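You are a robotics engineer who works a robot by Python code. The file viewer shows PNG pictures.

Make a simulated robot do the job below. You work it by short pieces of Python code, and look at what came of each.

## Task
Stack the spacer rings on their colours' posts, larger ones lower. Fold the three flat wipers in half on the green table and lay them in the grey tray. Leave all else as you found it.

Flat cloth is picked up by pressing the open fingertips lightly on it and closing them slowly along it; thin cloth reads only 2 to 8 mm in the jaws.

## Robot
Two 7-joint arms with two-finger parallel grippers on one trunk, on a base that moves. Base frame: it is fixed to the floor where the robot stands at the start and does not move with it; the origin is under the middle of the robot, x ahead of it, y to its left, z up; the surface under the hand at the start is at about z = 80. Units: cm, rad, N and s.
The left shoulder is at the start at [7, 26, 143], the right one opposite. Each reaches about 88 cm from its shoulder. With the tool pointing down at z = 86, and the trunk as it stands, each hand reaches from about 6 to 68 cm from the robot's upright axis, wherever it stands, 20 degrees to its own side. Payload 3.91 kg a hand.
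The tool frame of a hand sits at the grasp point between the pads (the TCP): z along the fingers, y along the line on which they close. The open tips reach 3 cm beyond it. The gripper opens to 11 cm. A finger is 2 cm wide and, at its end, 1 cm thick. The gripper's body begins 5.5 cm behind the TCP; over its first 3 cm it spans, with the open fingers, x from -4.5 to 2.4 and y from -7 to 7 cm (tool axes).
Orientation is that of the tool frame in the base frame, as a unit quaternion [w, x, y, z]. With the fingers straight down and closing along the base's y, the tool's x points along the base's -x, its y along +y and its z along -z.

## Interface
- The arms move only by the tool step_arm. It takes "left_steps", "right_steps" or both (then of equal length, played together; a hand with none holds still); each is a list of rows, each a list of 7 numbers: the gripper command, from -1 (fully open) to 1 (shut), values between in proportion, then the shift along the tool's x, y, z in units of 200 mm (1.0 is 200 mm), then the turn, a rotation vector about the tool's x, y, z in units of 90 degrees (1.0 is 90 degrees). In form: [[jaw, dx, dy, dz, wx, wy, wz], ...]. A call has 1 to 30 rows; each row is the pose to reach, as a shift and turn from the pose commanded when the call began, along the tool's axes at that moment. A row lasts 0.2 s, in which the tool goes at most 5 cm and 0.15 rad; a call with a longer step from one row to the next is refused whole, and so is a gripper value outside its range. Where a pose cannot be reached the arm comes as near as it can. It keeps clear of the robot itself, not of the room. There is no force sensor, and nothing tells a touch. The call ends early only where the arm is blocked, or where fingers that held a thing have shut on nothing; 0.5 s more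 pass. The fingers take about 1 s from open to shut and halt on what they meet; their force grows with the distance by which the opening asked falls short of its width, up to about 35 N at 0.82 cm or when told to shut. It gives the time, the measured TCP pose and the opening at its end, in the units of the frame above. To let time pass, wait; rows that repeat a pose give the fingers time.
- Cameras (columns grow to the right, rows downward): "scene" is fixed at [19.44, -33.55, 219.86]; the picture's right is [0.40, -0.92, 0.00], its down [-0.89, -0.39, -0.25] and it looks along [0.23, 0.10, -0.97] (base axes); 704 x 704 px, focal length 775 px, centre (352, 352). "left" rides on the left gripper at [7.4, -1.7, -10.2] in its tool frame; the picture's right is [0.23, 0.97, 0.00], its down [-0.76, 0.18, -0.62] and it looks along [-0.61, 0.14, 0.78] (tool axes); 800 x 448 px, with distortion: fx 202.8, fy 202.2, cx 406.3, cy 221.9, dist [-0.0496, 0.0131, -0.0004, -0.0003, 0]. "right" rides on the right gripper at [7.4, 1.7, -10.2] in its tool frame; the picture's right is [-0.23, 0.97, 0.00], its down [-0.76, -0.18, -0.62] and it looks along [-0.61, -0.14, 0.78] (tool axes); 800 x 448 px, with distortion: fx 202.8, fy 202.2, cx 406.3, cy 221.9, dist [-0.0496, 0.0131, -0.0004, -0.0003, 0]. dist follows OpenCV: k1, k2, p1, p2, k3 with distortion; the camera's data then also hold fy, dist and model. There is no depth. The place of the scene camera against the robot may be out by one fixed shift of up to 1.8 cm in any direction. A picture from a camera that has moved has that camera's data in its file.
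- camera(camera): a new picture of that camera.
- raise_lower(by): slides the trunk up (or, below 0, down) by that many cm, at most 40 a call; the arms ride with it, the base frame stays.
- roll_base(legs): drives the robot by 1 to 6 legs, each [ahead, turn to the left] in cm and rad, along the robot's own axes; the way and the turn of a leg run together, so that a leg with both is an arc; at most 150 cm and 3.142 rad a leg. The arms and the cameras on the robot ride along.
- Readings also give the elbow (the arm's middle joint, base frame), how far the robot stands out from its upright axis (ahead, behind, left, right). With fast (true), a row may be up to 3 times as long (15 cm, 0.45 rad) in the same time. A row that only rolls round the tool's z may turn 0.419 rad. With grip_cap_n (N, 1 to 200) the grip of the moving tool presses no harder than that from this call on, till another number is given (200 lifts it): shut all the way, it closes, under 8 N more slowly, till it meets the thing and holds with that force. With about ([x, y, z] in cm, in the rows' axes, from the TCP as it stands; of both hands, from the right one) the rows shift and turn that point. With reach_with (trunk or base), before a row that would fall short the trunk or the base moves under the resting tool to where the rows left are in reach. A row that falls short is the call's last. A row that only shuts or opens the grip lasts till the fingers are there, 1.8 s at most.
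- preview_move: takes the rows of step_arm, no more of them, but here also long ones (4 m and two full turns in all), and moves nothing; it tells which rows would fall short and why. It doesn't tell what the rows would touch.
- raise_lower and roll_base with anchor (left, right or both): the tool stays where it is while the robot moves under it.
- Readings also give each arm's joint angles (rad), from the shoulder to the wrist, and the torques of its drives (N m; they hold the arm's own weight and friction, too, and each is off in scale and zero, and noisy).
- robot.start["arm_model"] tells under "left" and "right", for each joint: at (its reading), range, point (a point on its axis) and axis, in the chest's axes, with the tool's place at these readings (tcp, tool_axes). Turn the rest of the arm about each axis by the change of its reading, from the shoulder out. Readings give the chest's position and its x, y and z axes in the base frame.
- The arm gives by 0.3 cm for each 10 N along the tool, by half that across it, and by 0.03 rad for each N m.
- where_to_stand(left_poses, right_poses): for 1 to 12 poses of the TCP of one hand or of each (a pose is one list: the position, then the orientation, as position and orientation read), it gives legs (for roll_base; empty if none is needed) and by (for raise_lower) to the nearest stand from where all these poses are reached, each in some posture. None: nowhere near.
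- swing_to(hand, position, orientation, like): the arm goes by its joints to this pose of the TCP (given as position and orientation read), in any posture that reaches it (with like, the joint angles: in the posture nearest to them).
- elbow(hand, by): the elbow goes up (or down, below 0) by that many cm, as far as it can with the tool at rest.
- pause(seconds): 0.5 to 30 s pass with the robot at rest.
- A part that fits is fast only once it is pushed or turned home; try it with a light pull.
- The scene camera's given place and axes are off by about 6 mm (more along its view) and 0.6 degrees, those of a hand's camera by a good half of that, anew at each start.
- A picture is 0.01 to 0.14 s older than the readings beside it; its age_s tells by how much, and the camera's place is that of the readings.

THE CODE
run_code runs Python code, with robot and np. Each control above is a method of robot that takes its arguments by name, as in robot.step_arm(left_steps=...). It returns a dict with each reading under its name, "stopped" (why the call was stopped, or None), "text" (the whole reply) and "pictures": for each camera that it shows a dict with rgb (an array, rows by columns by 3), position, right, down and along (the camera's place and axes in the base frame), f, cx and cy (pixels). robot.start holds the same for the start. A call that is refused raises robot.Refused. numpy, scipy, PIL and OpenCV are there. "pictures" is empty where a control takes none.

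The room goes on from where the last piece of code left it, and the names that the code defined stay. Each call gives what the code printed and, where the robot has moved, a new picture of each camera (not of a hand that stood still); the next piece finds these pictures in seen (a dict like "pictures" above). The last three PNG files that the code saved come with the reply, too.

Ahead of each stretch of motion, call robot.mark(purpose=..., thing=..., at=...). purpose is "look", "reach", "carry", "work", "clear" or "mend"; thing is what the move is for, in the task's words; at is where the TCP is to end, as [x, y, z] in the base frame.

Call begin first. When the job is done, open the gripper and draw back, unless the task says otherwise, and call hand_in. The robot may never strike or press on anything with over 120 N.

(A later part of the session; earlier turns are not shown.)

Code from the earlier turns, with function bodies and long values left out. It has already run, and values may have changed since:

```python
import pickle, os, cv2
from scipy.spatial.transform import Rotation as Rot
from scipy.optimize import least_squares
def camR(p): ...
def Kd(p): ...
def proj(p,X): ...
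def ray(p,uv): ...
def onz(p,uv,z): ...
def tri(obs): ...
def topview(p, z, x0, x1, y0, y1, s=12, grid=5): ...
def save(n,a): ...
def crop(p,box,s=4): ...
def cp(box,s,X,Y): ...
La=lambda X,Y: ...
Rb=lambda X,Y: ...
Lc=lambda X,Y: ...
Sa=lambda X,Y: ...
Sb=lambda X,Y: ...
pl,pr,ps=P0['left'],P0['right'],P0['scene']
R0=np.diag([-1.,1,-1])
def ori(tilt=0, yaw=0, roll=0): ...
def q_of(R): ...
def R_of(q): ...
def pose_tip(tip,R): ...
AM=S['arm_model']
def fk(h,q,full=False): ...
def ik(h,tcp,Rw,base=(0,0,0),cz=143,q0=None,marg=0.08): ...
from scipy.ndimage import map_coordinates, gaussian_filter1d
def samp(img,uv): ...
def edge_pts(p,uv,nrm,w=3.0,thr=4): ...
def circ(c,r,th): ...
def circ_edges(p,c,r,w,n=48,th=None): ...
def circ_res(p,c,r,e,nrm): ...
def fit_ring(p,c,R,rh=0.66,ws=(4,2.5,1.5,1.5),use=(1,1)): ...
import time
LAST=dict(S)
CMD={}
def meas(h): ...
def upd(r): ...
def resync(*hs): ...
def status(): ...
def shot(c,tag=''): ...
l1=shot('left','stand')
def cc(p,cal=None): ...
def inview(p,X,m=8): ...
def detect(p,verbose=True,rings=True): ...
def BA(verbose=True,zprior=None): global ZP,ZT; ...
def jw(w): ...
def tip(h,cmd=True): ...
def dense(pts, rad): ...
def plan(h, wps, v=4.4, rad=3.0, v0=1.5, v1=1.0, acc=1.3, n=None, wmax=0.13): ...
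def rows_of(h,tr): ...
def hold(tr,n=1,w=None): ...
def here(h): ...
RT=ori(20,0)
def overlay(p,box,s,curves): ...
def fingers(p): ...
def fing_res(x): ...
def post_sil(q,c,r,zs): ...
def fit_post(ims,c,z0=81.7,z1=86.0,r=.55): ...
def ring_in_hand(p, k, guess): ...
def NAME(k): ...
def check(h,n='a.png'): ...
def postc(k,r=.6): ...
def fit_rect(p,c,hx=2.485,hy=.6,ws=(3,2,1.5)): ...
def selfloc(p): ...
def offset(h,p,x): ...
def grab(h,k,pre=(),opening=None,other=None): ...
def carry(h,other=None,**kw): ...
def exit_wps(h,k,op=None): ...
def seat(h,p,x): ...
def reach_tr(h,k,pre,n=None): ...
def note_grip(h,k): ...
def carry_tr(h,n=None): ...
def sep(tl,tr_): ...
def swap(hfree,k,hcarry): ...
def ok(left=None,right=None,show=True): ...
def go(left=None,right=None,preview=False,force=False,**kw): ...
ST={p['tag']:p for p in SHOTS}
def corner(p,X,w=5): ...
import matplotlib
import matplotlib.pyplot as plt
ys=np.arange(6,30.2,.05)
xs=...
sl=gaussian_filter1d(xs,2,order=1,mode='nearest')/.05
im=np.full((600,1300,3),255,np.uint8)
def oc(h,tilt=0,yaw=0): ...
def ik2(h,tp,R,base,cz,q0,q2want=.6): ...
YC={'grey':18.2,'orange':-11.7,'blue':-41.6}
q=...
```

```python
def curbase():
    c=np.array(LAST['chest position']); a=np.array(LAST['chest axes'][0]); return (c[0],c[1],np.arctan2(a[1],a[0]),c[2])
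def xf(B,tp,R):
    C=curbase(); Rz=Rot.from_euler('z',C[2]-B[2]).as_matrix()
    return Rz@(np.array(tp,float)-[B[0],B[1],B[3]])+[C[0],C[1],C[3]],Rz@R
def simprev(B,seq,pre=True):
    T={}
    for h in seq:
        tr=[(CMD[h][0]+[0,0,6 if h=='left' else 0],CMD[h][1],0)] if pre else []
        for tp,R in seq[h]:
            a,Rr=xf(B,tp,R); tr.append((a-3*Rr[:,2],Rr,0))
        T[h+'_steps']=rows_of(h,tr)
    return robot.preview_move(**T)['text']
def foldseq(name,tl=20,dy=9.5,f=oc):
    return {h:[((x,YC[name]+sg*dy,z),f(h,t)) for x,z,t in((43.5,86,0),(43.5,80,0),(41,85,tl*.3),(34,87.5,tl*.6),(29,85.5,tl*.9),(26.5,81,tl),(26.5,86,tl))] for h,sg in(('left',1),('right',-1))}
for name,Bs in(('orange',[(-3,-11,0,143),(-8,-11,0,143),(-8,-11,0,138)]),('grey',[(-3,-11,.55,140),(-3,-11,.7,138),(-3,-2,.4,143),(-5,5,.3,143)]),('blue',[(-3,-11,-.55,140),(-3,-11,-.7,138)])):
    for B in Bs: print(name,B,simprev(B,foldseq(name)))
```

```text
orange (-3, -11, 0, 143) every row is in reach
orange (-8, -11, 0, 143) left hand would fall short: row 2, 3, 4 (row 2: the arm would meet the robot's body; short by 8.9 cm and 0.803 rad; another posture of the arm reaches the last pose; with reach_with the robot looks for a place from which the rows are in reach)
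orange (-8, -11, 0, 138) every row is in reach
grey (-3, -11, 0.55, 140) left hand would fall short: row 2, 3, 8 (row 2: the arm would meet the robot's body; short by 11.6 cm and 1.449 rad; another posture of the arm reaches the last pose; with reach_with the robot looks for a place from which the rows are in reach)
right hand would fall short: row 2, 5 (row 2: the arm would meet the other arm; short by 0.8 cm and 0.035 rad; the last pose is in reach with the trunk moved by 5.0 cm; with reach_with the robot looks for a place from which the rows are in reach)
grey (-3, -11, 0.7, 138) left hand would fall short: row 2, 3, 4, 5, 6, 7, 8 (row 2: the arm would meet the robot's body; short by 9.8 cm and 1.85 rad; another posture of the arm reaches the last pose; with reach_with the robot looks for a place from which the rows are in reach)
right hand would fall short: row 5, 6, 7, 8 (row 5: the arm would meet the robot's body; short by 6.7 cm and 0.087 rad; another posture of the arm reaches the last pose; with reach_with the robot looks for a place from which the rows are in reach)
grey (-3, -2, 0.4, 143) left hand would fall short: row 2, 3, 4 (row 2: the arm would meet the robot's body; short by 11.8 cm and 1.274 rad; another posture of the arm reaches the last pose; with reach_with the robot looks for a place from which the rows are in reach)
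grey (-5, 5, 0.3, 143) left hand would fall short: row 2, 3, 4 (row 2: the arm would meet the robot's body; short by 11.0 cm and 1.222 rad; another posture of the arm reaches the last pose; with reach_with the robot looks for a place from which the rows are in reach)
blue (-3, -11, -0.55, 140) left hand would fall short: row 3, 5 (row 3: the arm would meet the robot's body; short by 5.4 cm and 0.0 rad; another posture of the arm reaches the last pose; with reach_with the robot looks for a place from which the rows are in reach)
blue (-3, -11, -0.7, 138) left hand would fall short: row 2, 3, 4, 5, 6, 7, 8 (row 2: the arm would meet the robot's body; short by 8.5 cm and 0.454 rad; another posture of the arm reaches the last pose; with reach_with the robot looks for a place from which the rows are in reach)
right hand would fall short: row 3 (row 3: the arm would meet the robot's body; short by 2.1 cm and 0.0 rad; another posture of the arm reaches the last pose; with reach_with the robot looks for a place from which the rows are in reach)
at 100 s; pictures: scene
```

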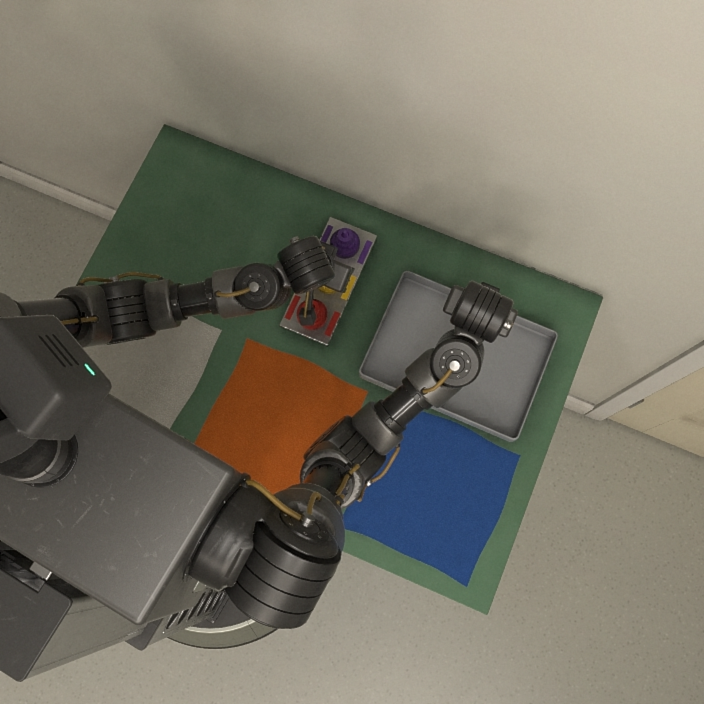

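```python
def ol(h,tilt=0,lean=15):
    sg=1 if h=='left' else -1
    return Rot.from_euler('y',-tilt,degrees=True).as_matrix()@Rot.from_euler('x',-sg*lean,degrees=True).as_matrix()@oc(h)
import re
def short(t):
    if 'every row' in t: return 'OK'
    return ' | '.join(l[0]+':'+re.search(r'short: (row [\d, ]+)',l).group(1)[4:]+re.search(r'\(row \d+: (.*?); short by ([\d.]+) cm and ([\d.]+)',l).group(0)[-45:] for l in t.split('\n') if 'fall short' in l)
t0=time.time()
for name,Bs in(('orange',[(-3,-11,0,143),(-3,-11,0,138)]),('grey',[(-3,-11,.55,138),(-3,-11,.4,138),(-3,-2,.4,143),(0,-8,.5,140)]),('blue',[(-3,-11,-.55,138),(-3,-11,-.4,138)])):
    for B in Bs:
        for ln in((10,10),(20,20),(5,25) if name!='blue' else (25,5)):
            print(name,B,ln,short(simprev(B,foldseq(name,f=lambda h,t:ol(h,t,ln[h=='right'])))))
print(time.time()-t0)
```

```text
orange (-3, -11, 0, 143) (10, 10) l:2, 3, 4  the robot's body; short by 10.9 cm and 0.908 | r:2, 3, 4 t the robot's body; short by 2.1 cm and 0.122
orange (-3, -11, 0, 143) (20, 20) l:2, 3, 4, 5, 6  the robot's body; short by 13.1 cm and 1.065 | r:2, 3, 4, 5, 6, 7, 8 t the robot's body; short by 8.9 cm and 0.489
orange (-3, -11, 0, 143) (5, 25) r:2, 3, 4, 5, 6, 7, 8  the robot's body; short by 12.1 cm and 0.663
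orange (-3, -11, 0, 138) (10, 10) l:2, 3 t the robot's body; short by 6.2 cm and 0.611 | r:3 eet the robot's body; short by 2.0 cm and 0.0
orange (-3, -11, 0, 138) (20, 20) l:2, 3, 4, 6, 7, 8  the robot's body; short by 10.1 cm and 0.977 | r:2, 3, 4, 6, 7, 8 t the robot's body; short by 0.9 cm and 0.052
orange (-3, -11, 0, 138) (5, 25) r:2, 3, 4, 6, 7, 8 t the robot's body; short by 4.1 cm and 0.244
grey (-3, -11, 0.55, 138) (10, 10) l:2, 3, 4, 5, 6, 7, 8  the robot's body; short by 12.7 cm and 1.623 | r:3, 4 eet the robot's body; short by 5.9 cm and 0.0
grey (-3, -11, 0.55, 138) (20, 20) l:2, 3, 4, 5, 6, 7, 8  the robot's body; short by 14.4 cm and 1.798 | r:2, 3, 4, 5 t the robot's body; short by 5.9 cm and 0.227
grey (-3, -11, 0.55, 138) (5, 25) l:2, 3, 4, 5, 6, 7  the robot's body; short by 11.7 cm and 1.536 | r:2, 3, 4, 5, 6, 7, 8 t the robot's body; short by 9.4 cm and 0.349
grey (-3, -11, 0.4, 138) (10, 10) l:2, 6, 7  the robot's body; short by 15.3 cm and 1.326 | r:2, 3, 4, 5 t the robot's body; short by 7.0 cm and 0.227
grey (-3, -11, 0.4, 138) (20, 20) l:2, 3, 4, 5, 6, 7, 8  the robot's body; short by 18.0 cm and 1.536 | r:2, 3, 4, 5  the robot's body; short by 12.7 cm and 0.419
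grey (-3, -11, 0.4, 138) (5, 25) l:5, 7 t the robot's body; short by 0.8 cm and 0.017 | r:2, 3, 4, 5, 6, 7, 8  the robot's body; short by 15.0 cm and 0.489
grey (-3, -2, 0.4, 143) (10, 10) l:2, 3, 4, 5, 6, 7, 8  the robot's body; short by 14.5 cm and 1.553 | r:2, 3, 4 t the robot's body; short by 3.1 cm and 0.105
grey (-3, -2, 0.4, 143) (20, 20) l:2, 3, 4, 5, 6, 7, 8  the robot's body; short by 15.6 cm and 1.623 | r:2, 3, 4, 5, 6, 7, 8  the robot's body; short by 11.1 cm and 0.419
grey (-3, -2, 0.4, 143) (5, 25) l:2, 3, 4, 5  the robot's body; short by 13.8 cm and 1.484 | r:2, 3, 4, 5, 6, 7, 8  the robot's body; short by 14.1 cm and 0.524
grey (0, -8, 0.5, 140) (10, 10) l:2, 3, 4, 5, 6, 7, 8  the robot's body; short by 13.1 cm and 1.553 | r:3 eet the robot's body; short by 5.0 cm and 0.0
grey (0, -8, 0.5, 140) (20, 20) l:2, 3, 4, 5, 6, 7, 8  the robot's body; short by 15.0 cm and 1.728 | r:2, 3, 4, 5 t the robot's body; short by 7.7 cm and 0.262
grey (0, -8, 0.5, 140) (5, 25) l:2, 3, 4, 5, 6, 7, 8  the robot's body; short by 11.8 cm and 1.414 | r:2, 3, 4, 5, 6, 7, 8  the robot's body; short by 10.6 cm and 0.367
blue (-3, -11, -0.55, 138) (10, 10) l:2, 3, 4 t the robot's body; short by 4.9 cm and 0.401 | r:5, 6, 7, 8 t the robot's body; short by 3.6 cm and 0.052
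blue (-3, -11, -0.55, 138) (20, 20) l:2, 3, 4 t the robot's body; short by 7.1 cm and 0.559 | r:5, 6, 7, 8 t the robot's body; short by 5.3 cm and 0.087
blue (-3, -11, -0.55, 138) (25, 5) l:2, 3, 4 t the robot's body; short by 6.9 cm and 0.541 | r:6, 7 t the robot's body; short by 1.9 cm and 0.035
blue (-3, -11, -0.4, 138) (10, 10) l:2, 3, 4, 5 et the robot's body; short by 6.9 cm and 0.89 | r:6, 7 t the robot's body; short by 0.8 cm and 0.017
blue (-3, -11, -0.4, 138) (20, 20) l:2, 3, 4, 5 t the robot's body; short by 6.8 cm and 0.855 | r:6, 7, 8 t the robot's body; short by 0.9 cm and 0.017
blue (-3, -11, -0.4, 138) (25, 5) l:2, 3, 4, 5 et the robot's body; short by 6.7 cm and 0.82 | r:7 t the robot's body; short by 4.4 cm and 0.035
18.793511867523193
at 100 s; pictures: scene
```

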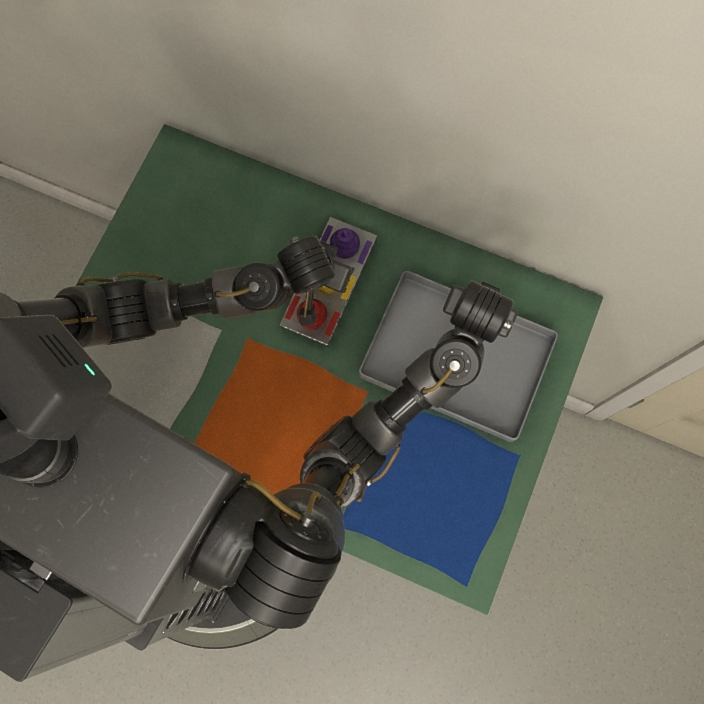

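```python
def fkJ(h,q):
    m=AM[h]; R=np.eye(3); t=np.zeros(3); P=[];A=[]
    for i in range(7):
        a=np.array(m['axis'][i]);a=a/np.linalg.norm(a);p=np.array(m['point'][i]); P.append(R@p+t);A.append(R@a)
        Ri=cv2.Rodrigues(a*(q[i]-m['at'][i]))[0]; t=R@(p-Ri@p)+t; R=R@Ri
    T=R@np.array(m['tcp'])+t; O=R@np.array(m['tool_axes']).T; P=np.array(P);A=np.array(A)
    return T,O,np.r_[np.cross(A,T-P).T,20*A.T],P
def torob(B,tp,R):
    Rz=Rot.from_euler('z',-B[2]).as_matrix(); return Rz@(np.array(tp,float)-3*R[:,2]-[B[0],B[1],B[3]]),Rz@R
def track(h,q,B,seq,step=1.5):
    q=np.array(q,float); out=[]; rg=np.array(AM[h]['range']); allq=[]
    for tp,R in seq:
        T1,O1=torob(B,tp,R); T0,O0,_,_=fkJ(h,q); rv=Rot.from_matrix(O1@O0.T).as_rotvec()
        n=int(max(np.linalg.norm(T1-T0)/step,np.linalg.norm(rv)/.06))+1
        for s in np.linspace(0,1,n+1)[1:]:
            T=T0+(T1-T0)*s; O=cv2.Rodrigues(rv*s)[0]@O0
            for it in range(3):
                t,o,J,P=fkJ(h,q); e=np.r_[T-t,20*cv2.Rodrigues(O@o.T)[0].ravel()]
                q=np.clip(q+J.T@np.linalg.solve(J@J.T+.05*np.eye(6),e),rg[:,0]+.05,rg[:,1]-.05)
            t,o,J,P=fkJ(h,q); allq.append(np.r_[q,np.linalg.norm(T-t)])
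        out.append(allq[-1])
    return np.array(out),np.array(allq)
B=(9.78,-.44,-.1,143)
print(track('left',[0.356,-0.063,-0.113,1.489,-0.08,-1.848,0.197],B,[((68,19.5,93),RT)])[0],'seen [0.222, 0.044, -0.08, 1.681, -0.002, -1.56, 0.182]')
print(track('right',[0.469,-0.03,0.204,1.353,-0.463,-1.836,0.279],B,[((70,-36,98),RT)])[0],'seen [0.478, -0.017, 0.272, 1.47, -0.538, -1.607, 0.175]')
B=(9.85,-.46,-.1,133.9)
print(track('right',[0.478,-0.017,0.272,1.47,-0.538,-1.607,0.175],B,[(x,RT) for x in[(75,-28.7,86),(75.6,-28.7,80.4),(75,-27,89),(70.9,-8.9,89),(70.9,-8.9,84),(70.9,-8.9,90),(72,-20,90),(76,-46.5,85),(76,-46.5,80.4),(76,-46.5,85),(62,-21,89.7),(55.3,-9,89),(55.3,-9,84),(55.3,-9,90.5),(55.7,-23.85,91.2)]])[0][-1],'seen [0.094, -0.152, 0.014, 2.079, -0.405, -1.841, 0.244]')
print(track('right',[0.094, -0.152, 0.014, 2.079, -0.405, -1.841, 0.244],B,[(x,RT) for x in[(64,-26,91.5),(65,-37,91.5)]])[0][-1],'seen [0.389, -0.087, 0.342, 1.726, -0.377, -1.763, -0.066]')
print(track('left',[0.234, 0.133, -0.55, 1.927, 0.105, -1.775, 0.552],B,[(x,RT) for x in[(56.4,-5,89.8),(55.3,-9.1,88.5)]])[0][-1],'seen [0.428, -0.058, -1.019, 1.689, 0.091, -1.806, 1.025]')
status()
```

```text
[[ 0.22   0.044 -0.068  1.679 -0.06  -1.551  0.227  0.   ]] seen [0.222, 0.044, -0.08, 1.681, -0.002, -1.56, 0.182]
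[[ 0.476 -0.015  0.267  1.467 -0.535 -1.6    0.178  0.   ]] seen [0.478, -0.017, 0.272, 1.47, -0.538, -1.607, 0.175]
[ 0.098 -0.157  0.022  2.075 -0.428 -1.845  0.259  0.   ] seen [0.094, -0.152, 0.014, 2.079, -0.405, -1.841, 0.244]
[ 0.391 -0.097  0.364  1.727 -0.402 -1.761 -0.059  0.   ] seen [0.389, -0.087, 0.342, 1.726, -0.377, -1.763, -0.066]
[ 0.428 -0.057 -1.018  1.687  0.088 -1.808  1.027  0.   ] seen [0.428, -0.058, -1.019, 1.689, 0.091, -1.806, 1.025]
left tip [63.09 -9.   85.47] w 4.05 elb [37.6, 15.7, 101.9] q [0.483, -0.124, -0.901, 1.395, 0.267, -1.607, 0.737]
right tip [ 65.04 -37.    91.51] w 4.98 elb [31.4, -26.6, 100.1] q [0.387, -0.086, 0.34, 1.728, -0.377, -1.761, -0.065]
chest [9.89, -0.49, 133.94] base [10.22, -0.71, -0.096] t 100.1 stopped None
at 100 s; pictures: none, as the robot has not moved
```

```python
def boxd(P,lo=(-20,-18,-18),hi=(14,18,14)):
    return np.linalg.norm(np.maximum(0,np.maximum(np.array(lo)-P,P-np.array(hi))),axis=-1)
def clear(h,q):
    T,O,J,P=fkJ(h,q); s=np.linspace(0,1,8)[:,None]
    ua=P[1]+(P[3]-P[1])*(.45+.55*s); fa=P[3]+(P[5]-P[3])*s
    return min(boxd(ua).min(),boxd(fa).min()-1,boxd(P[5]-O[:,2]*2)-1)
print(clear('right',[0.094,-0.152,0.014,2.079,-0.405,-1.841,0.244]),clear('left',[0.483,-0.124,-0.901,1.395,0.267,-1.607,0.737]),clear('left',[0.428,-0.058,-1.019,1.689,0.091,-1.806,1.025]),clear('right',[0.387,-0.086,0.34,1.728,-0.377,-1.761,-0.065]))
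def posture(h,B,tp,R,q5):
    T,O=torob(B,tp,R); rg=np.array(AM[h]['range'])
    q=np.array([.3,.1,-.4,1.4,q5,-1.5,-1.2-q5]); idx=[0,1,2,3,5,6]
    for it in range(40):
        t,o,J,P=fkJ(h,q); e=np.r_[T-t,20*cv2.Rodrigues(O@o.T)[0].ravel()]; J=J[:,idx]
        if np.linalg.norm(e)<.01: break
        d=J.T@np.linalg.solve(J@J.T+.3*np.eye(6),e); q[idx]+=d*min(1,.3/np.abs(d).max()); q=np.clip(q,rg[:,0]+.05,rg[:,1]-.05)
    return q,np.linalg.norm(e)
C0=clear('right',[0.094,-0.152,0.014,2.079,-0.405,-1.841,0.244])
def margin(h,A):
    rg=np.array(AM[h]['range']); Q=A[:,:7]
    c=min(clear(h,q) for q in Q[::2])-C0
    jl=np.minimum(Q-rg[:,0],rg[:,1]-Q); jl[:,3]-=.2
    return c,jl.min()-.1,A[:,7].max(),np.abs(np.diff(Q,axis=0)).max()
def score(m): return min(m[0],m[1]*15,4)-5*m[2]-max(0,m[3]-.15)*10
def best(h,B,seq):
    out=[]
    for q5 in(0,.35,.7,1.0):
        q,e=posture(h,B,*seq[0],q5)
        if e>.1: continue
        m=margin(h,track(h,q,B,seq,2.5)[1]); out.append((round(score(m),1),q5,np.round(m,2).tolist()))
    return max(out) if out else None
t0=time.time()
for name,Bs in(('orange',[(-3,-11.5,0,143),(-8,-11.5,0,143),(2,-11.5,0,143)]),('grey',[(-3,-11,.55,140),(-3,-11,.7,138),(0,-8,.55,143),(0,-8,.7,143),(-3,-2,.4,143),(-3,-2,.55,143),(-5,5,.3,143)])):
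    for B in Bs:
        sq=foldseq(name,f=lambda h,t:ol(h,t,0)); print(name,B,[best(h,B,sq[h]) for h in('left','right')])
print(time.time()-t0)
```

```text
5.229859461042855 5.066487982693866 5.827988221519448 7.037860113219128
orange (-3, -11.5, 0, 143) [(np.float64(-0.1), 0, [0.43, 0.2, 0.0, 0.2]), (np.float64(-0.0), 0, [0.5, 0.2, 0.0, 0.2])]
orange (-8, -11.5, 0, 143) [(np.float64(-0.2), 0, [-0.17, 0.17, 0.0, 0.15]), (np.float64(-0.1), 0, [-0.1, 0.17, 0.0, 0.15])]
orange (2, -11.5, 0, 143) [(np.float64(0.4), 0.35, [1.2, 0.16, 0.0, 0.23]), (np.float64(0.4), 0.35, [1.28, 0.16, 0.0, 0.24])]
grey (-3, -11, 0.55, 140) [(np.float64(-2.0), 0, [-1.12, 0.08, 0.0, 0.23]), (np.float64(-0.5), 0, [-0.47, 0.08, 0.0, 0.1])]
grey (-3, -11, 0.7, 138) [(np.float64(-9.2), 0, [-1.31, -0.04, 1.08, 0.39]), (np.float64(-0.3), 0, [1.18, -0.02, 0.0, 0.11])]
grey (0, -8, 0.55, 143) [(np.float64(-1.2), 0, [-0.69, 0.11, 0.0, 0.2]), (np.float64(0.4), 0, [0.36, 0.12, 0.0, 0.11])]
grey (0, -8, 0.7, 143) [(np.float64(-38.1), 0, [-3.19, -0.12, 5.61, 0.83]), (np.float64(1.3), 0, [1.83, 0.09, 0.0, 0.12])]
grey (-3, -2, 0.4, 143) [(np.float64(-0.2), 0, [0.0, 0.14, 0.0, 0.17]), (np.float64(0.1), 0, [0.1, 0.17, 0.0, 0.13])]
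grey (-3, -2, 0.55, 143) [(np.float64(-2.6), 0, [-1.36, 0.01, 0.0, 0.28]), (np.float64(1.7), 0, [1.69, 0.14, 0.0, 0.13])]
grey (-5, 5, 0.3, 143) [(np.float64(-0.6), 0, [-0.43, 0.13, 0.0, 0.17]), (np.float64(0.5), 0, [0.58, 0.21, 0.0, 0.15])]
1.2439615726470947
at 100 s; pictures: none, as the robot has not moved
```

```python
import itertools
def seqf(h,yc,lean,tl,dy=10.3,zarc=87.):
    sg=1 if h=='left' else -1
    return [((x,yc+sg*dy,z),ol(h,t,lean)) for x,z,t in((43.5,84,0),(43.5,80,0),(41,84.5,tl*.5),(34,zarc,tl*.9),(29,85,tl),(26.5,81,tl),(26.5,85,tl))]
def best(h,B,seq,q5s=(-.3,0,.2,.4,.7)):
    out=[]
    for q5 in q5s:
        q,e=posture(h,B,*seq[0],q5)
        if e>.1: continue
        m=margin(h,track(h,q,B,seq,2.5)[1]); out.append((round(float(score(m)),1),q5,np.round(m,2).tolist()))
    return max(out) if out else (-99,0,[])
for bx in(-8,-3,2,6):
    for lean in(0,-8):
        for tl in(0,15,30):
            print(bx,lean,tl,best('left',(bx,-11.7,0,143),seqf('left',-11.7,lean,tl)))
B=(-3,-11.7,0,143); sq=seqf('left',-11.7,0,15); q,e=posture('left',B,*sq[0],.2); o=track('left',q,B,sq)[0]; print(o,[round(clear('left',q[:7])-C0,1) for q in o])
```

```text
-8 0 0 (0.4, -0.3, [0.42, 0.13, 0.0, 0.11])
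-8 0 15 (0.4, -0.3, [0.42, 0.2, 0.0, 0.15])
-8 0 30 (-0.5, -0.3, [0.42, 0.2, 0.0, 0.25])
-8 -8 0 (1.0, -0.3, [1.02, 0.07, 0.0, 0.12])
-8 -8 15 (1.0, -0.3, [1.02, 0.23, 0.0, 0.15])
-8 -8 30 (0.6, -0.3, [1.02, 0.23, 0.0, 0.19])
-3 0 0 (0.6, 0, [0.58, 0.11, 0.0, 0.1])
-3 0 15 (0.6, 0, [0.58, 0.22, 0.0, 0.12])
-3 0 30 (-1.2, -0.3, [0.64, 0.15, 0.0, 0.34])
-3 -8 0 (0.7, 0, [1.12, 0.04, 0.0, 0.1])
-3 -8 15 (1.2, -0.3, [1.24, 0.19, 0.0, 0.12])
-3 -8 30 (0.7, -0.3, [1.24, 0.21, 0.0, 0.2])
2 0 0 (1.5, 0, [1.47, 0.11, 0.0, 0.09])
2 0 15 (1.5, 0, [1.47, 0.17, 0.0, 0.14])
2 0 30 (-1.7, -0.3, [1.19, 0.03, 0.0, 0.36])
2 -8 0 (0.4, 0, [2.19, 0.03, 0.0, 0.09])
2 -8 15 (2.2, 0, [2.19, 0.17, 0.0, 0.11])
2 -8 30 (1.4, -0.3, [1.97, 0.12, 0.0, 0.19])
6 0 0 (1.8, 0, [2.09, 0.12, 0.0, 0.08])
6 0 15 (2.0, 0, [2.09, 0.14, 0.0, 0.16])
6 0 30 (-1.9, -0.3, [1.64, 0.0, 0.0, 0.35])
6 -8 0 (0.3, 0.2, [2.9, 0.02, 0.0, 0.08])
6 -8 15 (2.1, 0.2, [2.9, 0.14, 0.0, 0.14])
6 -8 30 (0.3, -0.3, [2.47, 0.05, 0.0, 0.19])
[[ 0.213 -0.08  -0.421  1.416  0.2   -1.645 -1.343  0.   ]
 [ 0.216 -0.103 -0.389  1.272  0.187 -1.509 -1.356  0.   ]
 [ 0.113  0.013 -0.557  1.598  0.257 -1.576 -1.271  0.   ]
 [ 0.053  0.24  -0.882  1.893  0.348 -1.594 -1.014  0.   ]
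 [ 0.076  0.365 -1.134  1.932  0.392 -1.522 -0.798  0.   ]
 [ 0.049  0.375 -1.203  1.836  0.412 -1.399 -0.749  0.   ]
 [ 0.132  0.417 -1.301  1.97   0.455 -1.531 -0.701  0.   ]] [np.float64(0.6), np.float64(0.2), np.float64(2.3), np.float64(5.8), np.float64(7.7), np.float64(7.8), np.float64(8.5)]
at 100 s; pictures: none, as the robot has not moved
```

```python
def both(B,sf):
    r=[best(h,B,sf(h)) for h in('left','right')]; return min(r[0][0],r[1][0]),r
t0=time.time()
for name,sg in(('blue',-1),):
    for bx,by in((4,-11.7),(7,-11.7),(4,-18),(7,-18),(4,-23)):
        res=[]
        for th in(.35,.5,.65,.8):
            for cz in(143,137):
                B=(bx,by,sg*th,cz); s,r=both(B,lambda h:seqf(h,YC[name],0,12)); res.append((s,B,r))
        for r in sorted(res,key=lambda r:-r[0])[:2]: print(name,r)
def trayseq(h,tl=15,te=0,dy=9.5):
    sg=1 if h=='left' else -1
    return [((x,-36.9+sg*dy,z),ol(h,t,0)) for x,z,t in((45,95,tl),(52,94,tl),(54,90,tl),(60,85,(tl+te)/2),(63,81.5,te),(64,86,te))]
for bx,by in((4,-11.7),(7,-11.7),(10,-15),(10,-20),(14,-18)):
    res=[]
    for th in(.1,.25,.4,.55):
        for cz in(143,137,131):
            B=(bx,by,-th,cz); s,r=both(B,lambda h:trayseq(h,20,10)); res.append((s,B,r))
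    for r in sorted(res,key=lambda r:-r[0])[:2]: print('tray',r)
print(time.time()-t0)
```

```text
blue (0.1, (4, -11.7, -0.65, 143), [(0.7, 0, [0.73, 0.14, 0.0, 0.09]), (0.1, -0.3, [0.5, 0.16, 0.0, 0.19])])
blue (-0.7, (4, -11.7, -0.65, 137), [(-0.7, 0.2, [1.01, -0.05, 0.0, 0.08]), (-0.2, 0, [-0.21, 0.13, 0.0, 0.14])])
blue (0.0, (7, -11.7, -0.65, 143), [(0.8, 0, [0.81, 0.12, 0.0, 0.09]), (0.0, 0, [0.05, 0.14, 0.0, 0.15])])
blue (-0.8, (7, -11.7, -0.5, 137), [(-0.8, 0.4, [-0.8, -0.04, 0.0, 0.09]), (1.1, 0.4, [1.06, 0.08, 0.0, 0.11])])
blue (0.5, (4, -18, -0.5, 143), [(1.0, 0, [0.96, 0.15, 0.0, 0.09]), (0.5, -0.3, [0.46, 0.2, 0.0, 0.13])])
blue (-0.6, (4, -18, -0.35, 137), [(-0.6, 0.4, [-0.6, -0.03, 0.0, 0.09]), (0.3, 0.4, [2.04, 0.02, 0.0, 0.12])])
blue (0.7, (7, -18, -0.5, 143), [(1.2, 0, [1.19, 0.13, 0.0, 0.09]), (0.7, 0, [0.68, 0.19, 0.0, 0.12])])
blue (-0.6, (7, -18, -0.35, 137), [(-0.5, 0.2, [-0.24, -0.04, 0.0, 0.09]), (-0.6, 0.2, [0.33, -0.04, 0.0, 0.13])])
blue (0.8, (4, -23, -0.35, 143), [(0.8, 0, [0.84, 0.16, 0.0, 0.1]), (1.1, 0, [1.14, 0.18, 0.0, 0.12])])
blue (-0.3, (4, -23, -0.5, 143), [(2.1, 0, [2.08, 0.15, 0.0, 0.11]), (-0.3, -0.3, [-0.34, 0.17, 0.0, 0.13])])
tray (-13.4, (4, -11.7, -0.25, 143), [(-13.4, -0.3, [-0.48, -0.05, 1.85, 0.49]), (-1.1, 0, [0.93, 0.16, 0.0, 0.35])])
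tray (-65.9, (4, -11.7, -0.1, 137), [(-65.9, 0.7, [-2.9, -0.09, 12.38, 0.26]), (-0.1, 0.4, [2.35, 0.01, 0.0, 0.17])])
tray (-2.0, (7, -11.7, -0.25, 143), [(-2.0, -0.3, [-0.46, 0.03, 0.0, 0.31]), (-0.2, 0.2, [0.69, 0.16, 0.0, 0.24])])
tray (-5.8, (7, -11.7, -0.4, 143), [(-0.1, 0.2, [0.46, 0.01, 0.0, 0.17]), (-5.8, 0, [0.02, -0.09, 0.14, 0.52])])
tray (-0.2, (10, -15, -0.25, 143), [(-0.2, -0.3, [0.33, 0.01, 0.0, 0.18]), (0.6, 0, [1.21, 0.07, 0.0, 0.19])])
tray (-1.1, (10, -15, -0.4, 143), [(-0.5, 0, [1.43, -0.04, 0.0, 0.14]), (-1.1, 0, [-0.07, 0.12, 0.0, 0.25])])
tray (-0.0, (10, -20, -0.25, 143), [(-0.0, 0, [0.72, -0.0, 0.0, 0.15]), (0.5, -0.3, [1.4, 0.06, 0.0, 0.19])])
tray (-0.8, (10, -20, -0.1, 143), [(-0.8, -0.3, [-0.33, 0.04, 0.0, 0.19]), (-0.6, 0.7, [-0.27, -0.03, 0.0, 0.16])])
tray (-0.7, (14, -18, -0.25, 143), [(-0.7, 0.2, [-0.08, -0.05, 0.0, 0.13]), (-0.6, 0.4, [-0.09, -0.03, 0.0, 0.16])])
tray (-1.8, (14, -18, -0.1, 143), [(-1.0, -0.3, [-0.86, -0.0, 0.0, 0.17]), (-1.8, 0.7, [0.07, -0.12, 0.0, 0.15])])
11.685217380523682
at 100 s; pictures: none, as the robot has not moved
```

```python
def pickseq(h,yc,tl=22,dy=9.5,xe=38,zl=93.5):
    sg=1 if h=='left' else -1
    return [((x,yc+sg*dy,z),ol(h,t,0)) for x,z,t in((32,85,0),(32,80,0),(32,85,tl*.5),(32,90,tl*.9),(xe,zl,tl))]
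def trayseq(h,tl=22,te=5,dy=9.5):
    sg=1 if h=='left' else -1
    return [((x,-36.9+sg*dy,z),ol(h,t,0)) for x,z,t in((51.5,93.5,tl),(53,89,tl*.8),(58,85,(tl+te)/2),(61,81.5,te),(62,86,te+5))]
def phase(h,q,Bs,seq):
    r=[]
    for B in Bs:
        o,A=track(h,q,B,seq,2.5); r.append((o[-1][:7],margin(h,A)))
    return r
def chain(bx,by,cz=143,verbose=True,fwd=0,qs=None):
    Q={h:np.array(LAST[h+'_joint angles']) for h in('left','right')} if qs is None else dict(qs)
    tot=[]
    steps=[('fold',n) for n in('grey','orange','blue')]+[(a,n) for n in('blue','orange','grey') for a in('pick','tray')]
    for a,n in steps:
        ty=-36.9 if a=='tray' else YC[n]; tx={'fold':43,'pick':32,'tray':58}[a]
        th0=np.arctan2(ty-by,tx-bx); Bs=[(bx,by,th0*f,cz) for f in(.7,.8,.9,1.)]
        R={h:phase(h,Q[h],Bs,seqf(h,YC[n],0,12) if a=='fold' else pickseq(h,YC[n]) if a=='pick' else trayseq(h)) for h in Q}
        sc=[min(score(R[h][i][1]) for h in Q) for i in range(len(Bs))]; i=int(np.argmax(sc)); tot.append(sc[i])
        for h in Q: Q[h]=R[h][i][0]
        if verbose: print('  ',a,n,'th %.2f'%Bs[i][2],'score %.1f'%sc[i],[np.round(R[h][i][1],2).tolist() for h in Q],'q5',[round(Q[h][4],2) for h in Q])
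    return tot
for bx,by in((6,-12),(9,-13),(12,-13)):
    print(bx,by); chain(bx,by)
print('cabinet',onz(cc(l1),(630,128),0),onz(cc(pl),(590,170),0))
```

```text
6 -12
   fold grey th 0.55 score -7.7 [[-0.5, -0.05, 0.9, 0.39], [-0.63, 0.14, 0.0, 0.09]] q5 [np.float64(-1.42), np.float64(-0.43)]
   fold orange th 0.01 score -2.6 [[-0.28, 0.0, 0.0, 0.38], [0.71, 0.16, 0.0, 0.28]] q5 [np.float64(-1.35), np.float64(-0.96)]
   fold blue th -0.54 score -7.9 [[-0.5, 0.07, 0.0, 0.11], [-0.68, -0.05, 0.93, 0.4]] q5 [np.float64(-0.85), np.float64(-1.42)]
   pick blue th -0.68 score -7.8 [[-0.92, -0.05, 1.37, 0.12], [-3.54, -0.05, 0.4, 0.21]] q5 [np.float64(-0.78), np.float64(-1.37)]
   tray blue th -0.31 score -4.4 [[-0.08, -0.02, 0.0, 0.24], [-2.95, -0.02, 0.0, 0.3]] q5 [np.float64(-0.83), np.float64(-0.72)]
   pick orange th 0.01 score -5.1 [[-2.49, -0.05, 0.29, 0.26], [-0.26, 0.03, 0.0, 0.13]] q5 [np.float64(-1.28), np.float64(-0.92)]
   tray orange th -0.31 score -2.1 [[-0.91, 0.03, 0.0, 0.27], [0.51, 0.05, 0.0, 0.28]] q5 [np.float64(-0.95), np.float64(-0.57)]
   pick grey th 0.77 score -5.3 [[2.83, -0.05, 0.75, 0.11], [0.99, -0.05, 0.91, 0.09]] q5 [np.float64(-1.26), np.float64(-0.02)]
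   tray grey th -0.45 score -13.6 [[4.63, -0.05, 2.5, 0.18], [0.29, -0.03, 1.83, 0.33]] q5 [np.float64(-1.02), np.float64(0.03)]
9 -13
   fold grey th 0.67 score -7.1 [[-0.67, -0.05, 0.82, 0.37], [0.1, 0.11, 0.0, 0.08]] q5 [np.float64(-1.42), np.float64(-0.44)]
   fold orange th 0.04 score -3.9 [[-0.6, -0.05, 0.04, 0.45], [0.8, 0.14, 0.0, 0.26]] q5 [np.float64(-1.4), np.float64(-1.0)]
   fold blue th -0.70 score -8.4 [[-0.1, 0.02, 0.0, 0.11], [-0.9, -0.05, 1.03, 0.38]] q5 [np.float64(-0.9), np.float64(-1.42)]
   pick blue th -0.80 score -14.1 [[0.42, -0.05, 2.67, 0.15], [-3.71, -0.05, 1.32, 0.21]] q5 [np.float64(-0.75), np.float64(-1.36)]
   tray blue th -0.32 score -3.9 [[0.07, -0.04, 0.0, 0.16], [-3.45, -0.04, 0.0, 0.2]] q5 [np.float64(-0.88), np.float64(-0.78)]
   pick orange th 0.06 score -3.6 [[-2.11, -0.05, 0.04, 0.28], [0.36, -0.02, 0.0, 0.12]] q5 [np.float64(-1.26), np.float64(-0.81)]
   tray orange th -0.36 score -0.8 [[-0.83, 0.01, 0.0, 0.15], [0.35, -0.0, 0.0, 0.21]] q5 [np.float64(-1.06), np.float64(-0.47)]
   pick grey th 0.75 score -9.6 [[2.93, -0.05, 1.77, 0.1], [0.56, -0.05, 1.29, 0.1]] q5 [np.float64(-1.26), np.float64(0.21)]
   tray grey th -0.45 score -9.4 [[5.37, -0.05, 1.72, 0.14], [0.42, -0.02, 0.0, 0.3]] q5 [np.float64(-0.99), np.float64(-0.19)]
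12 -13
   fold grey th 0.71 score -6.5 [[-1.56, -0.05, 0.55, 0.37], [-0.1, 0.08, 0.0, 0.08]] q5 [np.float64(-1.42), np.float64(-0.45)]
   fold orange th 0.03 score -5.1 [[-1.62, -0.05, 0.16, 0.41], [0.55, 0.11, 0.0, 0.24]] q5 [np.float64(-1.36), np.float64(-1.06)]
   fold blue th -0.75 score -8.1 [[0.44, 0.03, 0.0, 0.1], [-1.72, -0.05, 0.79, 0.39]] q5 [np.float64(-0.84), np.float64(-1.42)]
   pick blue th -0.96 score -19.5 [[0.88, -0.05, 3.74, 0.12], [-3.8, -0.05, 2.01, 0.25]] q5 [np.float64(-0.64), np.float64(-1.36)]
   tray blue th -0.34 score -4.0 [[0.45, -0.05, 0.0, 0.13], [-3.83, -0.05, 0.0, 0.17]] q5 [np.float64(-0.87), np.float64(-0.84)]
   pick orange th 0.05 score -1.8 [[-1.07, -0.05, 0.01, 0.21], [0.48, -0.05, 0.0, 0.12]] q5 [np.float64(-1.23), np.float64(-0.84)]
   tray orange th -0.43 score -1.1 [[0.07, -0.03, 0.0, 0.12], [0.09, -0.04, 0.0, 0.2]] q5 [np.float64(-1.16), np.float64(-0.44)]
   pick grey th 1.00 score -16.8 [[2.53, -0.05, 1.63, 0.11], [0.64, -0.05, 3.2, 0.12]] q5 [np.float64(-1.37), np.float64(0.25)]
   tray grey th -0.48 score -13.6 [[4.81, -0.05, 2.55, 0.16], [0.06, -0.03, 0.0, 0.21]] q5 [np.float64(-0.96), np.float64(-0.09)]
cabinet [[ 66.497 127.9    -0.   ]] [[ 67.57  130.936   0.   ]]
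at 100 s; pictures: none, as the robot has not moved
```

```python
def shoulder(h,B):
    sg=1 if h=='left' else -1; c,s=np.cos(B[2]),np.sin(B[2]); return np.array([B[0]+7*c-sg*26*s,B[1]+7*s+sg*26*c])
def on(h,B,tp,tilt,yaw=0):
    d=np.array(tp[:2])-shoulder(h,B); d/=np.linalg.norm(d)
    return Rot.from_rotvec(np.radians(tilt)*np.array([d[1],-d[0],0])).as_matrix()@oc(h,0,yaw)
def mk(h,B,yc,dy,L):
    sg=1 if h=='left' else -1
    return [((x,yc+sg*dy,z),on(h,B,(x,yc+sg*dy),t)) for x,z,t in L]
FOLD=((43.5,84,0),(43.5,80,0),(41,84.5,5),(34,87,12),(29,85,12),(26.5,81,10),(26.5,85,10))
PICK=((32,85,5),(32,80,0),(32,85,10),(32,90,20),(38,93.5,24))
TRAY=((51.5,93.5,24),(53,89,18),(58,85,12),(61,81.5,8),(62,86,12))
def chain(steps,q5s=(0,0),verbose=True):
    Q={}; tot=[]; chosen=[]
    for i,(a,n,Bs) in enumerate(steps):
        L={'fold':FOLD,'pick':PICK,'tray':TRAY}[a]; yc=-36.9 if a=='tray' else YC[n]; dy=10.3 if a=='fold' else 9.8
        cand=[]
        for B in Bs:
            r={}
            for h,q5 in zip(('left','right'),q5s):
                sq=mk(h,B,yc,dy,L); q=Q[h] if i else posture(h,B,*sq[0],q5)[0]
                o,A=track(h,q,B,sq,2.5); r[h]=(o[-1][:7],margin(h,A))
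            cand.append((min(score(r[h][1]) for h in r),B,r))
        s,B,r=max(cand,key=lambda c:c[0]); tot.append(s); chosen.append(B)
        for h in r: Q[h]=r[h][0]
        if verbose: print('  ',a,n,np.round(B,2),'score %.1f'%s,[np.round(r[h][1],2).tolist() for h in Q],'q5',[round(float(Q[h][4]),2) for h in Q])
    return tot
def central(bx,by,tb=None):
    st=[]
    for a,n in [('fold',n) for n in('grey','orange','blue')]+[(a,n) for n in('blue','orange','grey') for a in('pick','tray')]:
        x,y=(tb if a=='tray' and tb else (bx,by))
        ty=-36.9 if a=='tray' else YC[n]; tx={'fold':43,'pick':32,'tray':58}[a]; th0=np.arctan2(ty-y,tx-x)
        st.append((a,n,[(x,y,th0*f,143) for f in(.7,.8,.9,1.)]))
    return st
for bx,by in((4,-12),(7,-12),(10,-13)):
    print(bx,by); chain(central(bx,by))
```

```text
4 -12
   fold grey [  4.   -12.     0.59 143.  ] score -0.0 [[0.44, 0.16, 0.0, 0.16], [-0.03, 0.19, 0.0, 0.09]] q5 [-0.06, 0.14]
   fold orange [  4.   -12.     0.01 143.  ] score 1.4 [[1.57, 0.14, 0.0, 0.09], [1.37, 0.14, 0.0, 0.09]] q5 [0.41, -0.2]
   fold blue [  4.   -12.    -0.65 143.  ] score -0.2 [[0.3, 0.17, 0.0, 0.09], [0.1, 0.17, 0.0, 0.18]] q5 [0.77, -0.67]
   pick blue [  4.   -12.    -0.73 143.  ] score 0.8 [[0.78, 0.13, 0.0, 0.12], [1.34, 0.23, 0.0, 0.13]] q5 [0.8, -0.61]
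   tray blue [  4.  -12.   -0.3 143. ] score -3.6 [[-2.67, -0.02, 0.0, 0.24], [1.55, 0.1, 0.0, 0.36]] q5 [0.35, -0.37]
   pick orange [  4.   -12.     0.01 143.  ] score -2.0 [[-1.98, 0.01, 0.0, 0.11], [1.78, 0.01, 0.0, 0.12]] q5 [0.5, -0.34]
   tray orange [  4.  -12.   -0.3 143. ] score -3.6 [[-2.72, -0.02, 0.0, 0.24], [1.2, 0.04, 0.0, 0.35]] q5 [0.36, -0.29]
   pick grey [  4.   -12.     0.58 143.  ] score -1.8 [[-1.76, 0.03, 0.0, 0.12], [-0.47, 0.19, 0.0, 0.12]] q5 [-0.06, 0.28]
   tray grey [  4.  -12.   -0.3 143. ] score -3.3 [[-2.36, 0.0, 0.0, 0.24], [1.71, 0.14, 0.0, 0.35]] q5 [0.28, -0.15]
7 -12
   fold grey [  7.   -12.     0.63 143.  ] score 0.3 [[0.3, 0.18, 0.0, 0.14], [0.47, 0.22, 0.0, 0.09]] q5 [-0.06, 0.13]
   fold orange [  7.   -12.     0.01 143.  ] score 1.6 [[2.16, 0.11, 0.0, 0.12], [1.77, 0.11, 0.0, 0.09]] q5 [0.44, -0.2]
   fold blue [  7.   -12.    -0.69 143.  ] score 0.1 [[0.94, 0.13, 0.0, 0.1], [0.15, 0.14, 0.0, 0.16]] q5 [0.8, -0.7]
   pick blue [  7.   -12.    -0.78 143.  ] score 1.2 [[1.28, 0.08, 0.0, 0.12], [1.3, 0.22, 0.0, 0.13]] q5 [0.85, -0.64]
   tray blue [  7.   -12.    -0.41 143.  ] score -2.2 [[-2.13, 0.06, 0.0, 0.16], [1.42, 0.12, 0.0, 0.35]] q5 [0.46, -0.38]
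   pick orange [  7.   -12.     0.01 143.  ] score -1.4 [[-1.42, -0.04, 0.0, 0.11], [1.23, -0.04, 0.0, 0.13]] q5 [0.55, -0.3]
   tray orange [  7.   -12.    -0.41 143.  ] score -2.3 [[-2.22, 0.01, 0.0, 0.16], [1.31, -0.01, 0.0, 0.34]] q5 [0.48, -0.27]
   pick grey [  7.   -12.     0.62 143.  ] score -1.5 [[-1.52, 0.1, 0.0, 0.12], [-0.23, 0.18, 0.0, 0.12]] q5 [0.02, 0.4]
   tray grey [  7.   -12.    -0.41 143.  ] score -1.7 [[-1.56, 0.08, 0.0, 0.16], [1.02, 0.14, 0.0, 0.34]] q5 [0.37, -0.09]
10 -13
   fold grey [ 10.   -13.     0.68 143.  ] score 0.2 [[0.19, 0.18, 0.0, 0.13], [0.79, 0.23, 0.0, 0.08]] q5 [-0.07, 0.13]
   fold orange [ 10.   -13.     0.04 143.  ] score 1.1 [[2.96, 0.08, 0.0, 0.16], [2.04, 0.08, 0.0, 0.11]] q5 [0.46, -0.18]
   fold blue [ 10.   -13.    -0.64 143.  ] score 0.3 [[0.95, 0.11, 0.0, 0.1], [0.58, 0.11, 0.0, 0.18]] q5 [0.81, -0.69]
   pick blue [ 10.   -13.    -0.73 143.  ] score 1.1 [[1.07, 0.07, 0.0, 0.12], [1.41, 0.23, 0.0, 0.12]] q5 [0.87, -0.66]
   tray blue [ 10.   -13.    -0.46 143.  ] score -1.3 [[-1.26, 0.1, 0.0, 0.13], [1.47, 0.18, 0.0, 0.26]] q5 [0.57, -0.39]
   pick orange [ 10.   -13.     0.04 143.  ] score -1.4 [[-0.26, -0.08, 0.0, 0.11], [0.86, -0.09, 0.0, 0.13]] q5 [0.58, -0.2]
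   tray orange [ 10.   -13.    -0.46 143.  ] score -2.0 [[-1.48, -0.05, 0.0, 0.13], [0.66, -0.06, 0.0, 0.26]] q5 [0.62, -0.16]
   pick grey [ 10.   -13.     0.67 143.  ] score -0.7 [[-0.75, 0.15, 0.0, 0.12], [-0.69, 0.15, 0.0, 0.12]] q5 [0.12, 0.64]
   tray grey [ 10.   -13.    -0.46 143.  ] score -1.3 [[-1.3, 0.12, 0.0, 0.13], [-0.14, 0.1, 0.0, 0.26]] q5 [0.49, 0.07]
at 100 s; pictures: none, as the robot has not moved
```

```python
def chain2(Q,steps,verbose=True):
    Q=dict(Q); tot=[]
    for i,(a,n,Bs) in enumerate(steps):
        L={'fold':FOLD,'pick':PICK,'tray':TRAY}[a]; yc=-36.9 if a=='tray' else YC[n]; dy=10.3 if a=='fold' else 9.8
        cand=[]
        for B in Bs:
            r={}
            for h in Q:
                o,A=track(h,Q[h],B,mk(h,B,yc,dy,L),2.5); r[h]=(o[-1][:7],margin(h,A))
            cand.append((min(score(r[h][1]) for h in r),B,r))
        s,B,r=max(cand,key=lambda c:c[0]); tot.append(s)
        for h in r: Q[h]=r[h][0]
        if verbose: print('  ',a,n,np.round(B,2),'score %.1f'%s,[np.round(r[h][1],2).tolist() for h in Q],'q5',[round(float(Q[h][4]),2) for h in Q])
    return tot
G=(7,-12,.63,143); Q={}
for h in('left','right'):
    o,A=track(h,LAST[h+'_joint angles'],G,mk(h,G,YC['grey'],10.3,[(43.5,91,15)]),1.5); Q[h]=o[-1][:7]; print(h,o,margin(h,A))
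chain2(Q,central(7,-12,(14,-19)))
print('ideal'); chain(central(7,-12,(14,-19)),q5s=(0,0)); 
```

```text
left [[ 0.328 -0.076 -0.104  1.488 -1.061 -1.558 -1.02   0.   ]] (np.float64(-0.030800310968244204), np.float64(0.18655820035884216), np.float64(2.3307709783222904e-09), np.float64(0.04724929201132419))
right [[-0.001 -0.121 -0.291  1.854 -0.665 -1.651 -0.005  0.   ]] (np.float64(-0.8582997571452129), np.float64(0.10001607786937974), np.float64(9.645394794419879e-09), np.float64(0.046049222177068444))
   fold grey [  7.  -12.    0.7 143. ] score -1.4 [[1.39, -0.04, 0.0, 0.24], [0.26, 0.18, 0.0, 0.09]] q5 [-1.4, -0.52]
   fold orange [  7.   -12.     0.01 143.  ] score -3.2 [[0.03, -0.01, 0.0, 0.46], [0.19, 0.14, 0.0, 0.36]] q5 [-1.37, -1.15]
   fold blue [  7.   -12.    -0.55 143.  ] score -7.2 [[-0.69, -0.02, 0.0, 0.13], [-1.22, -0.05, 0.72, 0.39]] q5 [-0.96, -1.42]
   pick blue [  7.   -12.    -0.78 143.  ] score -0.7 [[0.01, 0.09, 0.0, 0.14], [1.01, -0.04, 0.0, 0.16]] q5 [-1.1, -1.27]
   tray blue [ 14.   -19.    -0.31 143.  ] score -1.1 [[-1.13, 0.09, 0.0, 0.13], [-0.54, 0.03, 0.0, 0.16]] q5 [-1.11, -0.98]
   pick orange [  7.   -12.     0.01 143.  ] score -13.0 [[-3.76, -0.05, 1.64, 0.26], [-3.85, -0.05, 0.19, 0.24]] q5 [-1.25, -1.18]
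   tray orange [ 14.   -19.    -0.39 143.  ] score -4.0 [[-3.49, -0.04, 0.0, 0.13], [-3.73, -0.05, 0.0, 0.17]] q5 [-1.14, -0.89]
   pick grey [  7.   -12.     0.88 143.  ] score -1.7 [[2.78, -0.05, 0.18, 0.14], [1.37, 0.03, 0.0, 0.11]] q5 [-1.29, -0.51]
   tray grey [ 14.   -19.    -0.27 143.  ] score -3.6 [[-0.97, -0.05, 0.52, 0.13], [0.32, 0.03, 0.0, 0.15]] q5 [-1.08, -0.69]
ideal
   fold grey [  7.   -12.     0.63 143.  ] score 0.3 [[0.3, 0.18, 0.0, 0.14], [0.47, 0.22, 0.0, 0.09]] q5 [-0.06, 0.13]
   fold orange [  7.   -12.     0.01 143.  ] score 1.6 [[2.16, 0.11, 0.0, 0.12], [1.77, 0.11, 0.0, 0.09]] q5 [0.44, -0.2]
   fold blue [  7.   -12.    -0.69 143.  ] score 0.1 [[0.94, 0.13, 0.0, 0.1], [0.15, 0.14, 0.0, 0.16]] q5 [0.8, -0.7]
   pick blue [  7.   -12.    -0.78 143.  ] score 1.2 [[1.28, 0.08, 0.0, 0.12], [1.3, 0.22, 0.0, 0.13]] q5 [0.85, -0.64]
   tray blue [ 14.   -19.    -0.39 143.  ] score 0.1 [[0.09, 0.09, 0.0, 0.12], [1.22, 0.24, 0.0, 0.17]] q5 [0.59, -0.43]
   pick orange [  7.   -12.     0.01 143.  ] score -0.7 [[1.3, -0.04, 0.0, 0.11], [1.03, -0.04, 0.0, 0.1]] q5 [0.6, -0.27]
   tray orange [ 14.   -19.    -0.39 143.  ] score -0.4 [[0.09, -0.02, 0.0, 0.12], [0.67, -0.02, 0.0, 0.17]] q5 [0.6, -0.29]
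   pick grey [  7.   -12.     0.79 143.  ] score 0.6 [[0.64, 0.22, 0.0, 0.13], [0.58, 0.08, 0.0, 0.11]] q5 [0.07, 0.38]
   tray grey [ 14.   -19.    -0.39 143.  ] score -0.2 [[-0.08, 0.13, 0.0, 0.12], [-0.07, 0.09, 0.0, 0.17]] q5 [0.5, -0.05]
at 100 s; pictures: none, as the robot has not moved
```

```python
robot.mark(purpose='clear',thing='spacer rings',at=[62.1,-9,97.3])
r=robot.raise_lower(by=9); upd(r); resync(); status()
SW={}
for h in('left','right'):
    tp,R=mk(h,G,YC['grey'],10.3,[(43.5,91.5,15)])[0]; q,e=posture(h,G,tp,R,0.0); a,Rr=xf(G,tp,R); SW[h]=(a-3*Rr[:,2],Rr,q)
    q0=np.array(LAST[h+'_joint angles']); C=curbase(); Rz=Rot.from_euler('z',C[2]).as_matrix()
    path=[]
    for s in np.linspace(0,1,7):
        T,O=fk(h,q0+(q-q0)*s); path.append(np.r_[Rz@(T+3*O[:,2])+[C[0],C[1],C[3]],clear(h,q0+(q-q0)*s)-C0])
    print(h,q,e);print(np.round(path,1))
```

```text
left tip [63.09 -8.97 94.42] w 4.05 elb [37.6, 15.9, 110.7] q [0.482, -0.12, -0.883, 1.401, 0.188, -1.609, 0.798]
right tip [ 65.04 -37.02 100.41] w 4.98 elb [31.6, -26.3, 109.1] q [0.393, -0.094, 0.365, 1.724, -0.433, -1.765, -0.031]
chest [9.9, -0.51, 142.84] base [10.22, -0.71, -0.096] t 101.8 stopped None
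left [ 0.239 -0.075 -0.3    1.602  0.    -1.591 -1.892] 9.587248027167049e-05
[[63.1 -8.9 94.4 -0.1]
 [63.4 -7.3 94.1  0. ]
 [63.7 -5.4 93.8  0. ]
 [64.  -3.2 93.3  0.1]
 [64.2 -0.6 92.7  0.3]
 [64.2  2.2 92.1  0.5]
 [64.1  5.3 91.3  0.9]]
right [ 0.021 -0.013 -0.541  1.889  0.    -1.652 -0.399] 0.006447285794879301
[[ 65.  -37.1 100.4   1.7]
 [ 64.3 -33.3  99.2   1.6]
 [ 63.  -29.1  97.8   1.6]
 [ 61.1 -24.6  96.1   1.7]
 [ 58.4 -19.8  94.4   1.8]
 [ 54.8 -14.9  92.8   1.8]
 [ 50.4 -10.   91.3   1.8]]
at 102 s; pictures: scene, right, left
```

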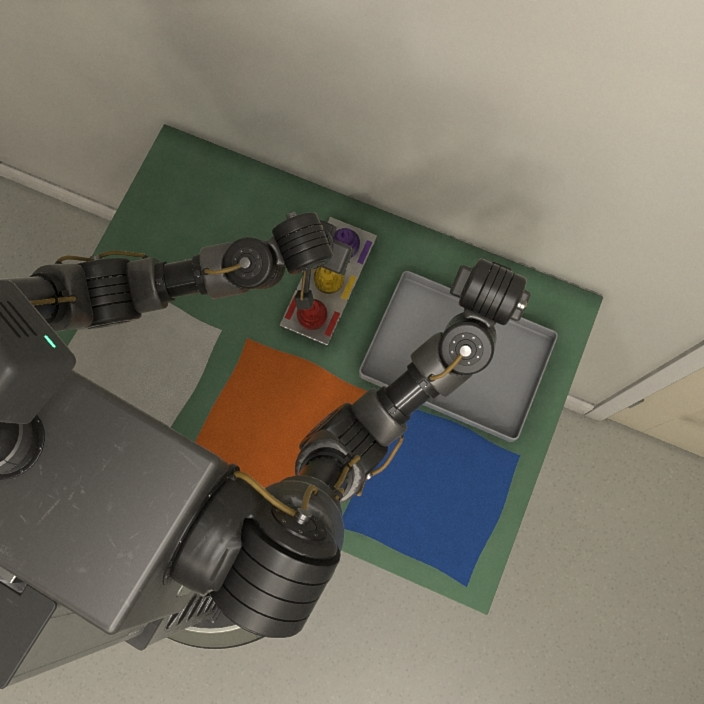

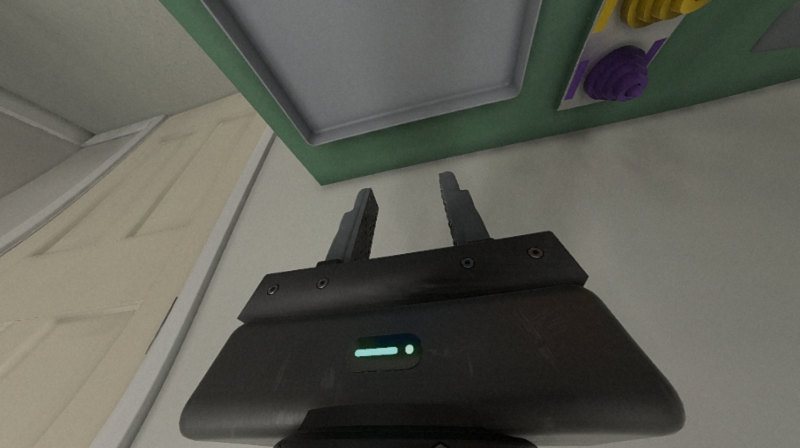

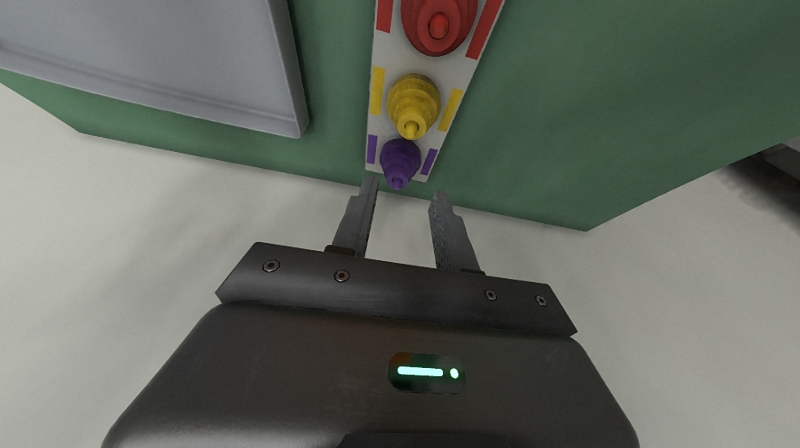

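```python
robot.mark(purpose='reach',thing='grey wiper',at=[43,28,94])
for h in('left','right'):
    p_,R_,q_=SW[h]
    r=robot.swing_to(hand=h,position=p_.tolist(),orientation=[float(v) for v in q_of(R_)],like=q_.tolist()); upd(r); print(r['stopped'])
    assert not r['stopped']
resync(); status()
def legs_to(x,y,th,back):
    C=curbase(); d=np.array([x-C[0],y-C[1]]); L=np.linalg.norm(d); a=np.arctan2(*(-d if back else d)[::-1])
    w=lambda t:float((t+np.pi)%(2*np.pi)-np.pi)
    return [[0,w(a-C[2])],[float(-L if back else L),0],[0,w(th-a)]]
lg=legs_to(7,-12,.63,True); print(lg)
r=robot.roll_base(legs=lg); upd(r); resync(); status(); print(curbase())
```

```text
None
None
left tip [64.11  5.4  91.37] w 4.05 elb [31.21, 19.6, 107.1] q [0.248, -0.089, -0.201, 1.59, -0.379, -1.593, -1.613]
right tip [50.4  -9.94 91.3 ] w 4.98 elb [18.0, -25.4, 105.1] q [0.024, -0.012, -0.545, 1.885, 0.0, -1.653, -0.396]
chest [9.87, -0.47, 142.83] base [10.22, -0.71, -0.096] t 107.0 stopped None
[[0, 1.426506932257154], [-11.88182645892457, 0], [0, -0.6968382797659922]]
left tip [17.51 53.57 91.32] w 4.05 elb [-4.3, 25.1, 107.1] q [0.248, -0.087, -0.202, 1.59, -0.38, -1.593, -1.611]
right tip [29.1  36.52 91.34] w 4.98 elb [36.0, 1.3, 105.1] q [0.023, -0.016, -0.538, 1.887, -0.002, -1.655, -0.4]
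chest [9.94, -0.43, 142.84] base [9.92, 0.15, 1.223] t 114.9 stopped stopped in leg 1: the robot was blocked (the scanner: something stands in the base's way); the commanded pose is now the measured one
(np.float64(9.94), np.float64(-0.43), np.float64(1.2240928657808248), np.float64(142.84))
at 115 s; pictures: scene, right, left
```

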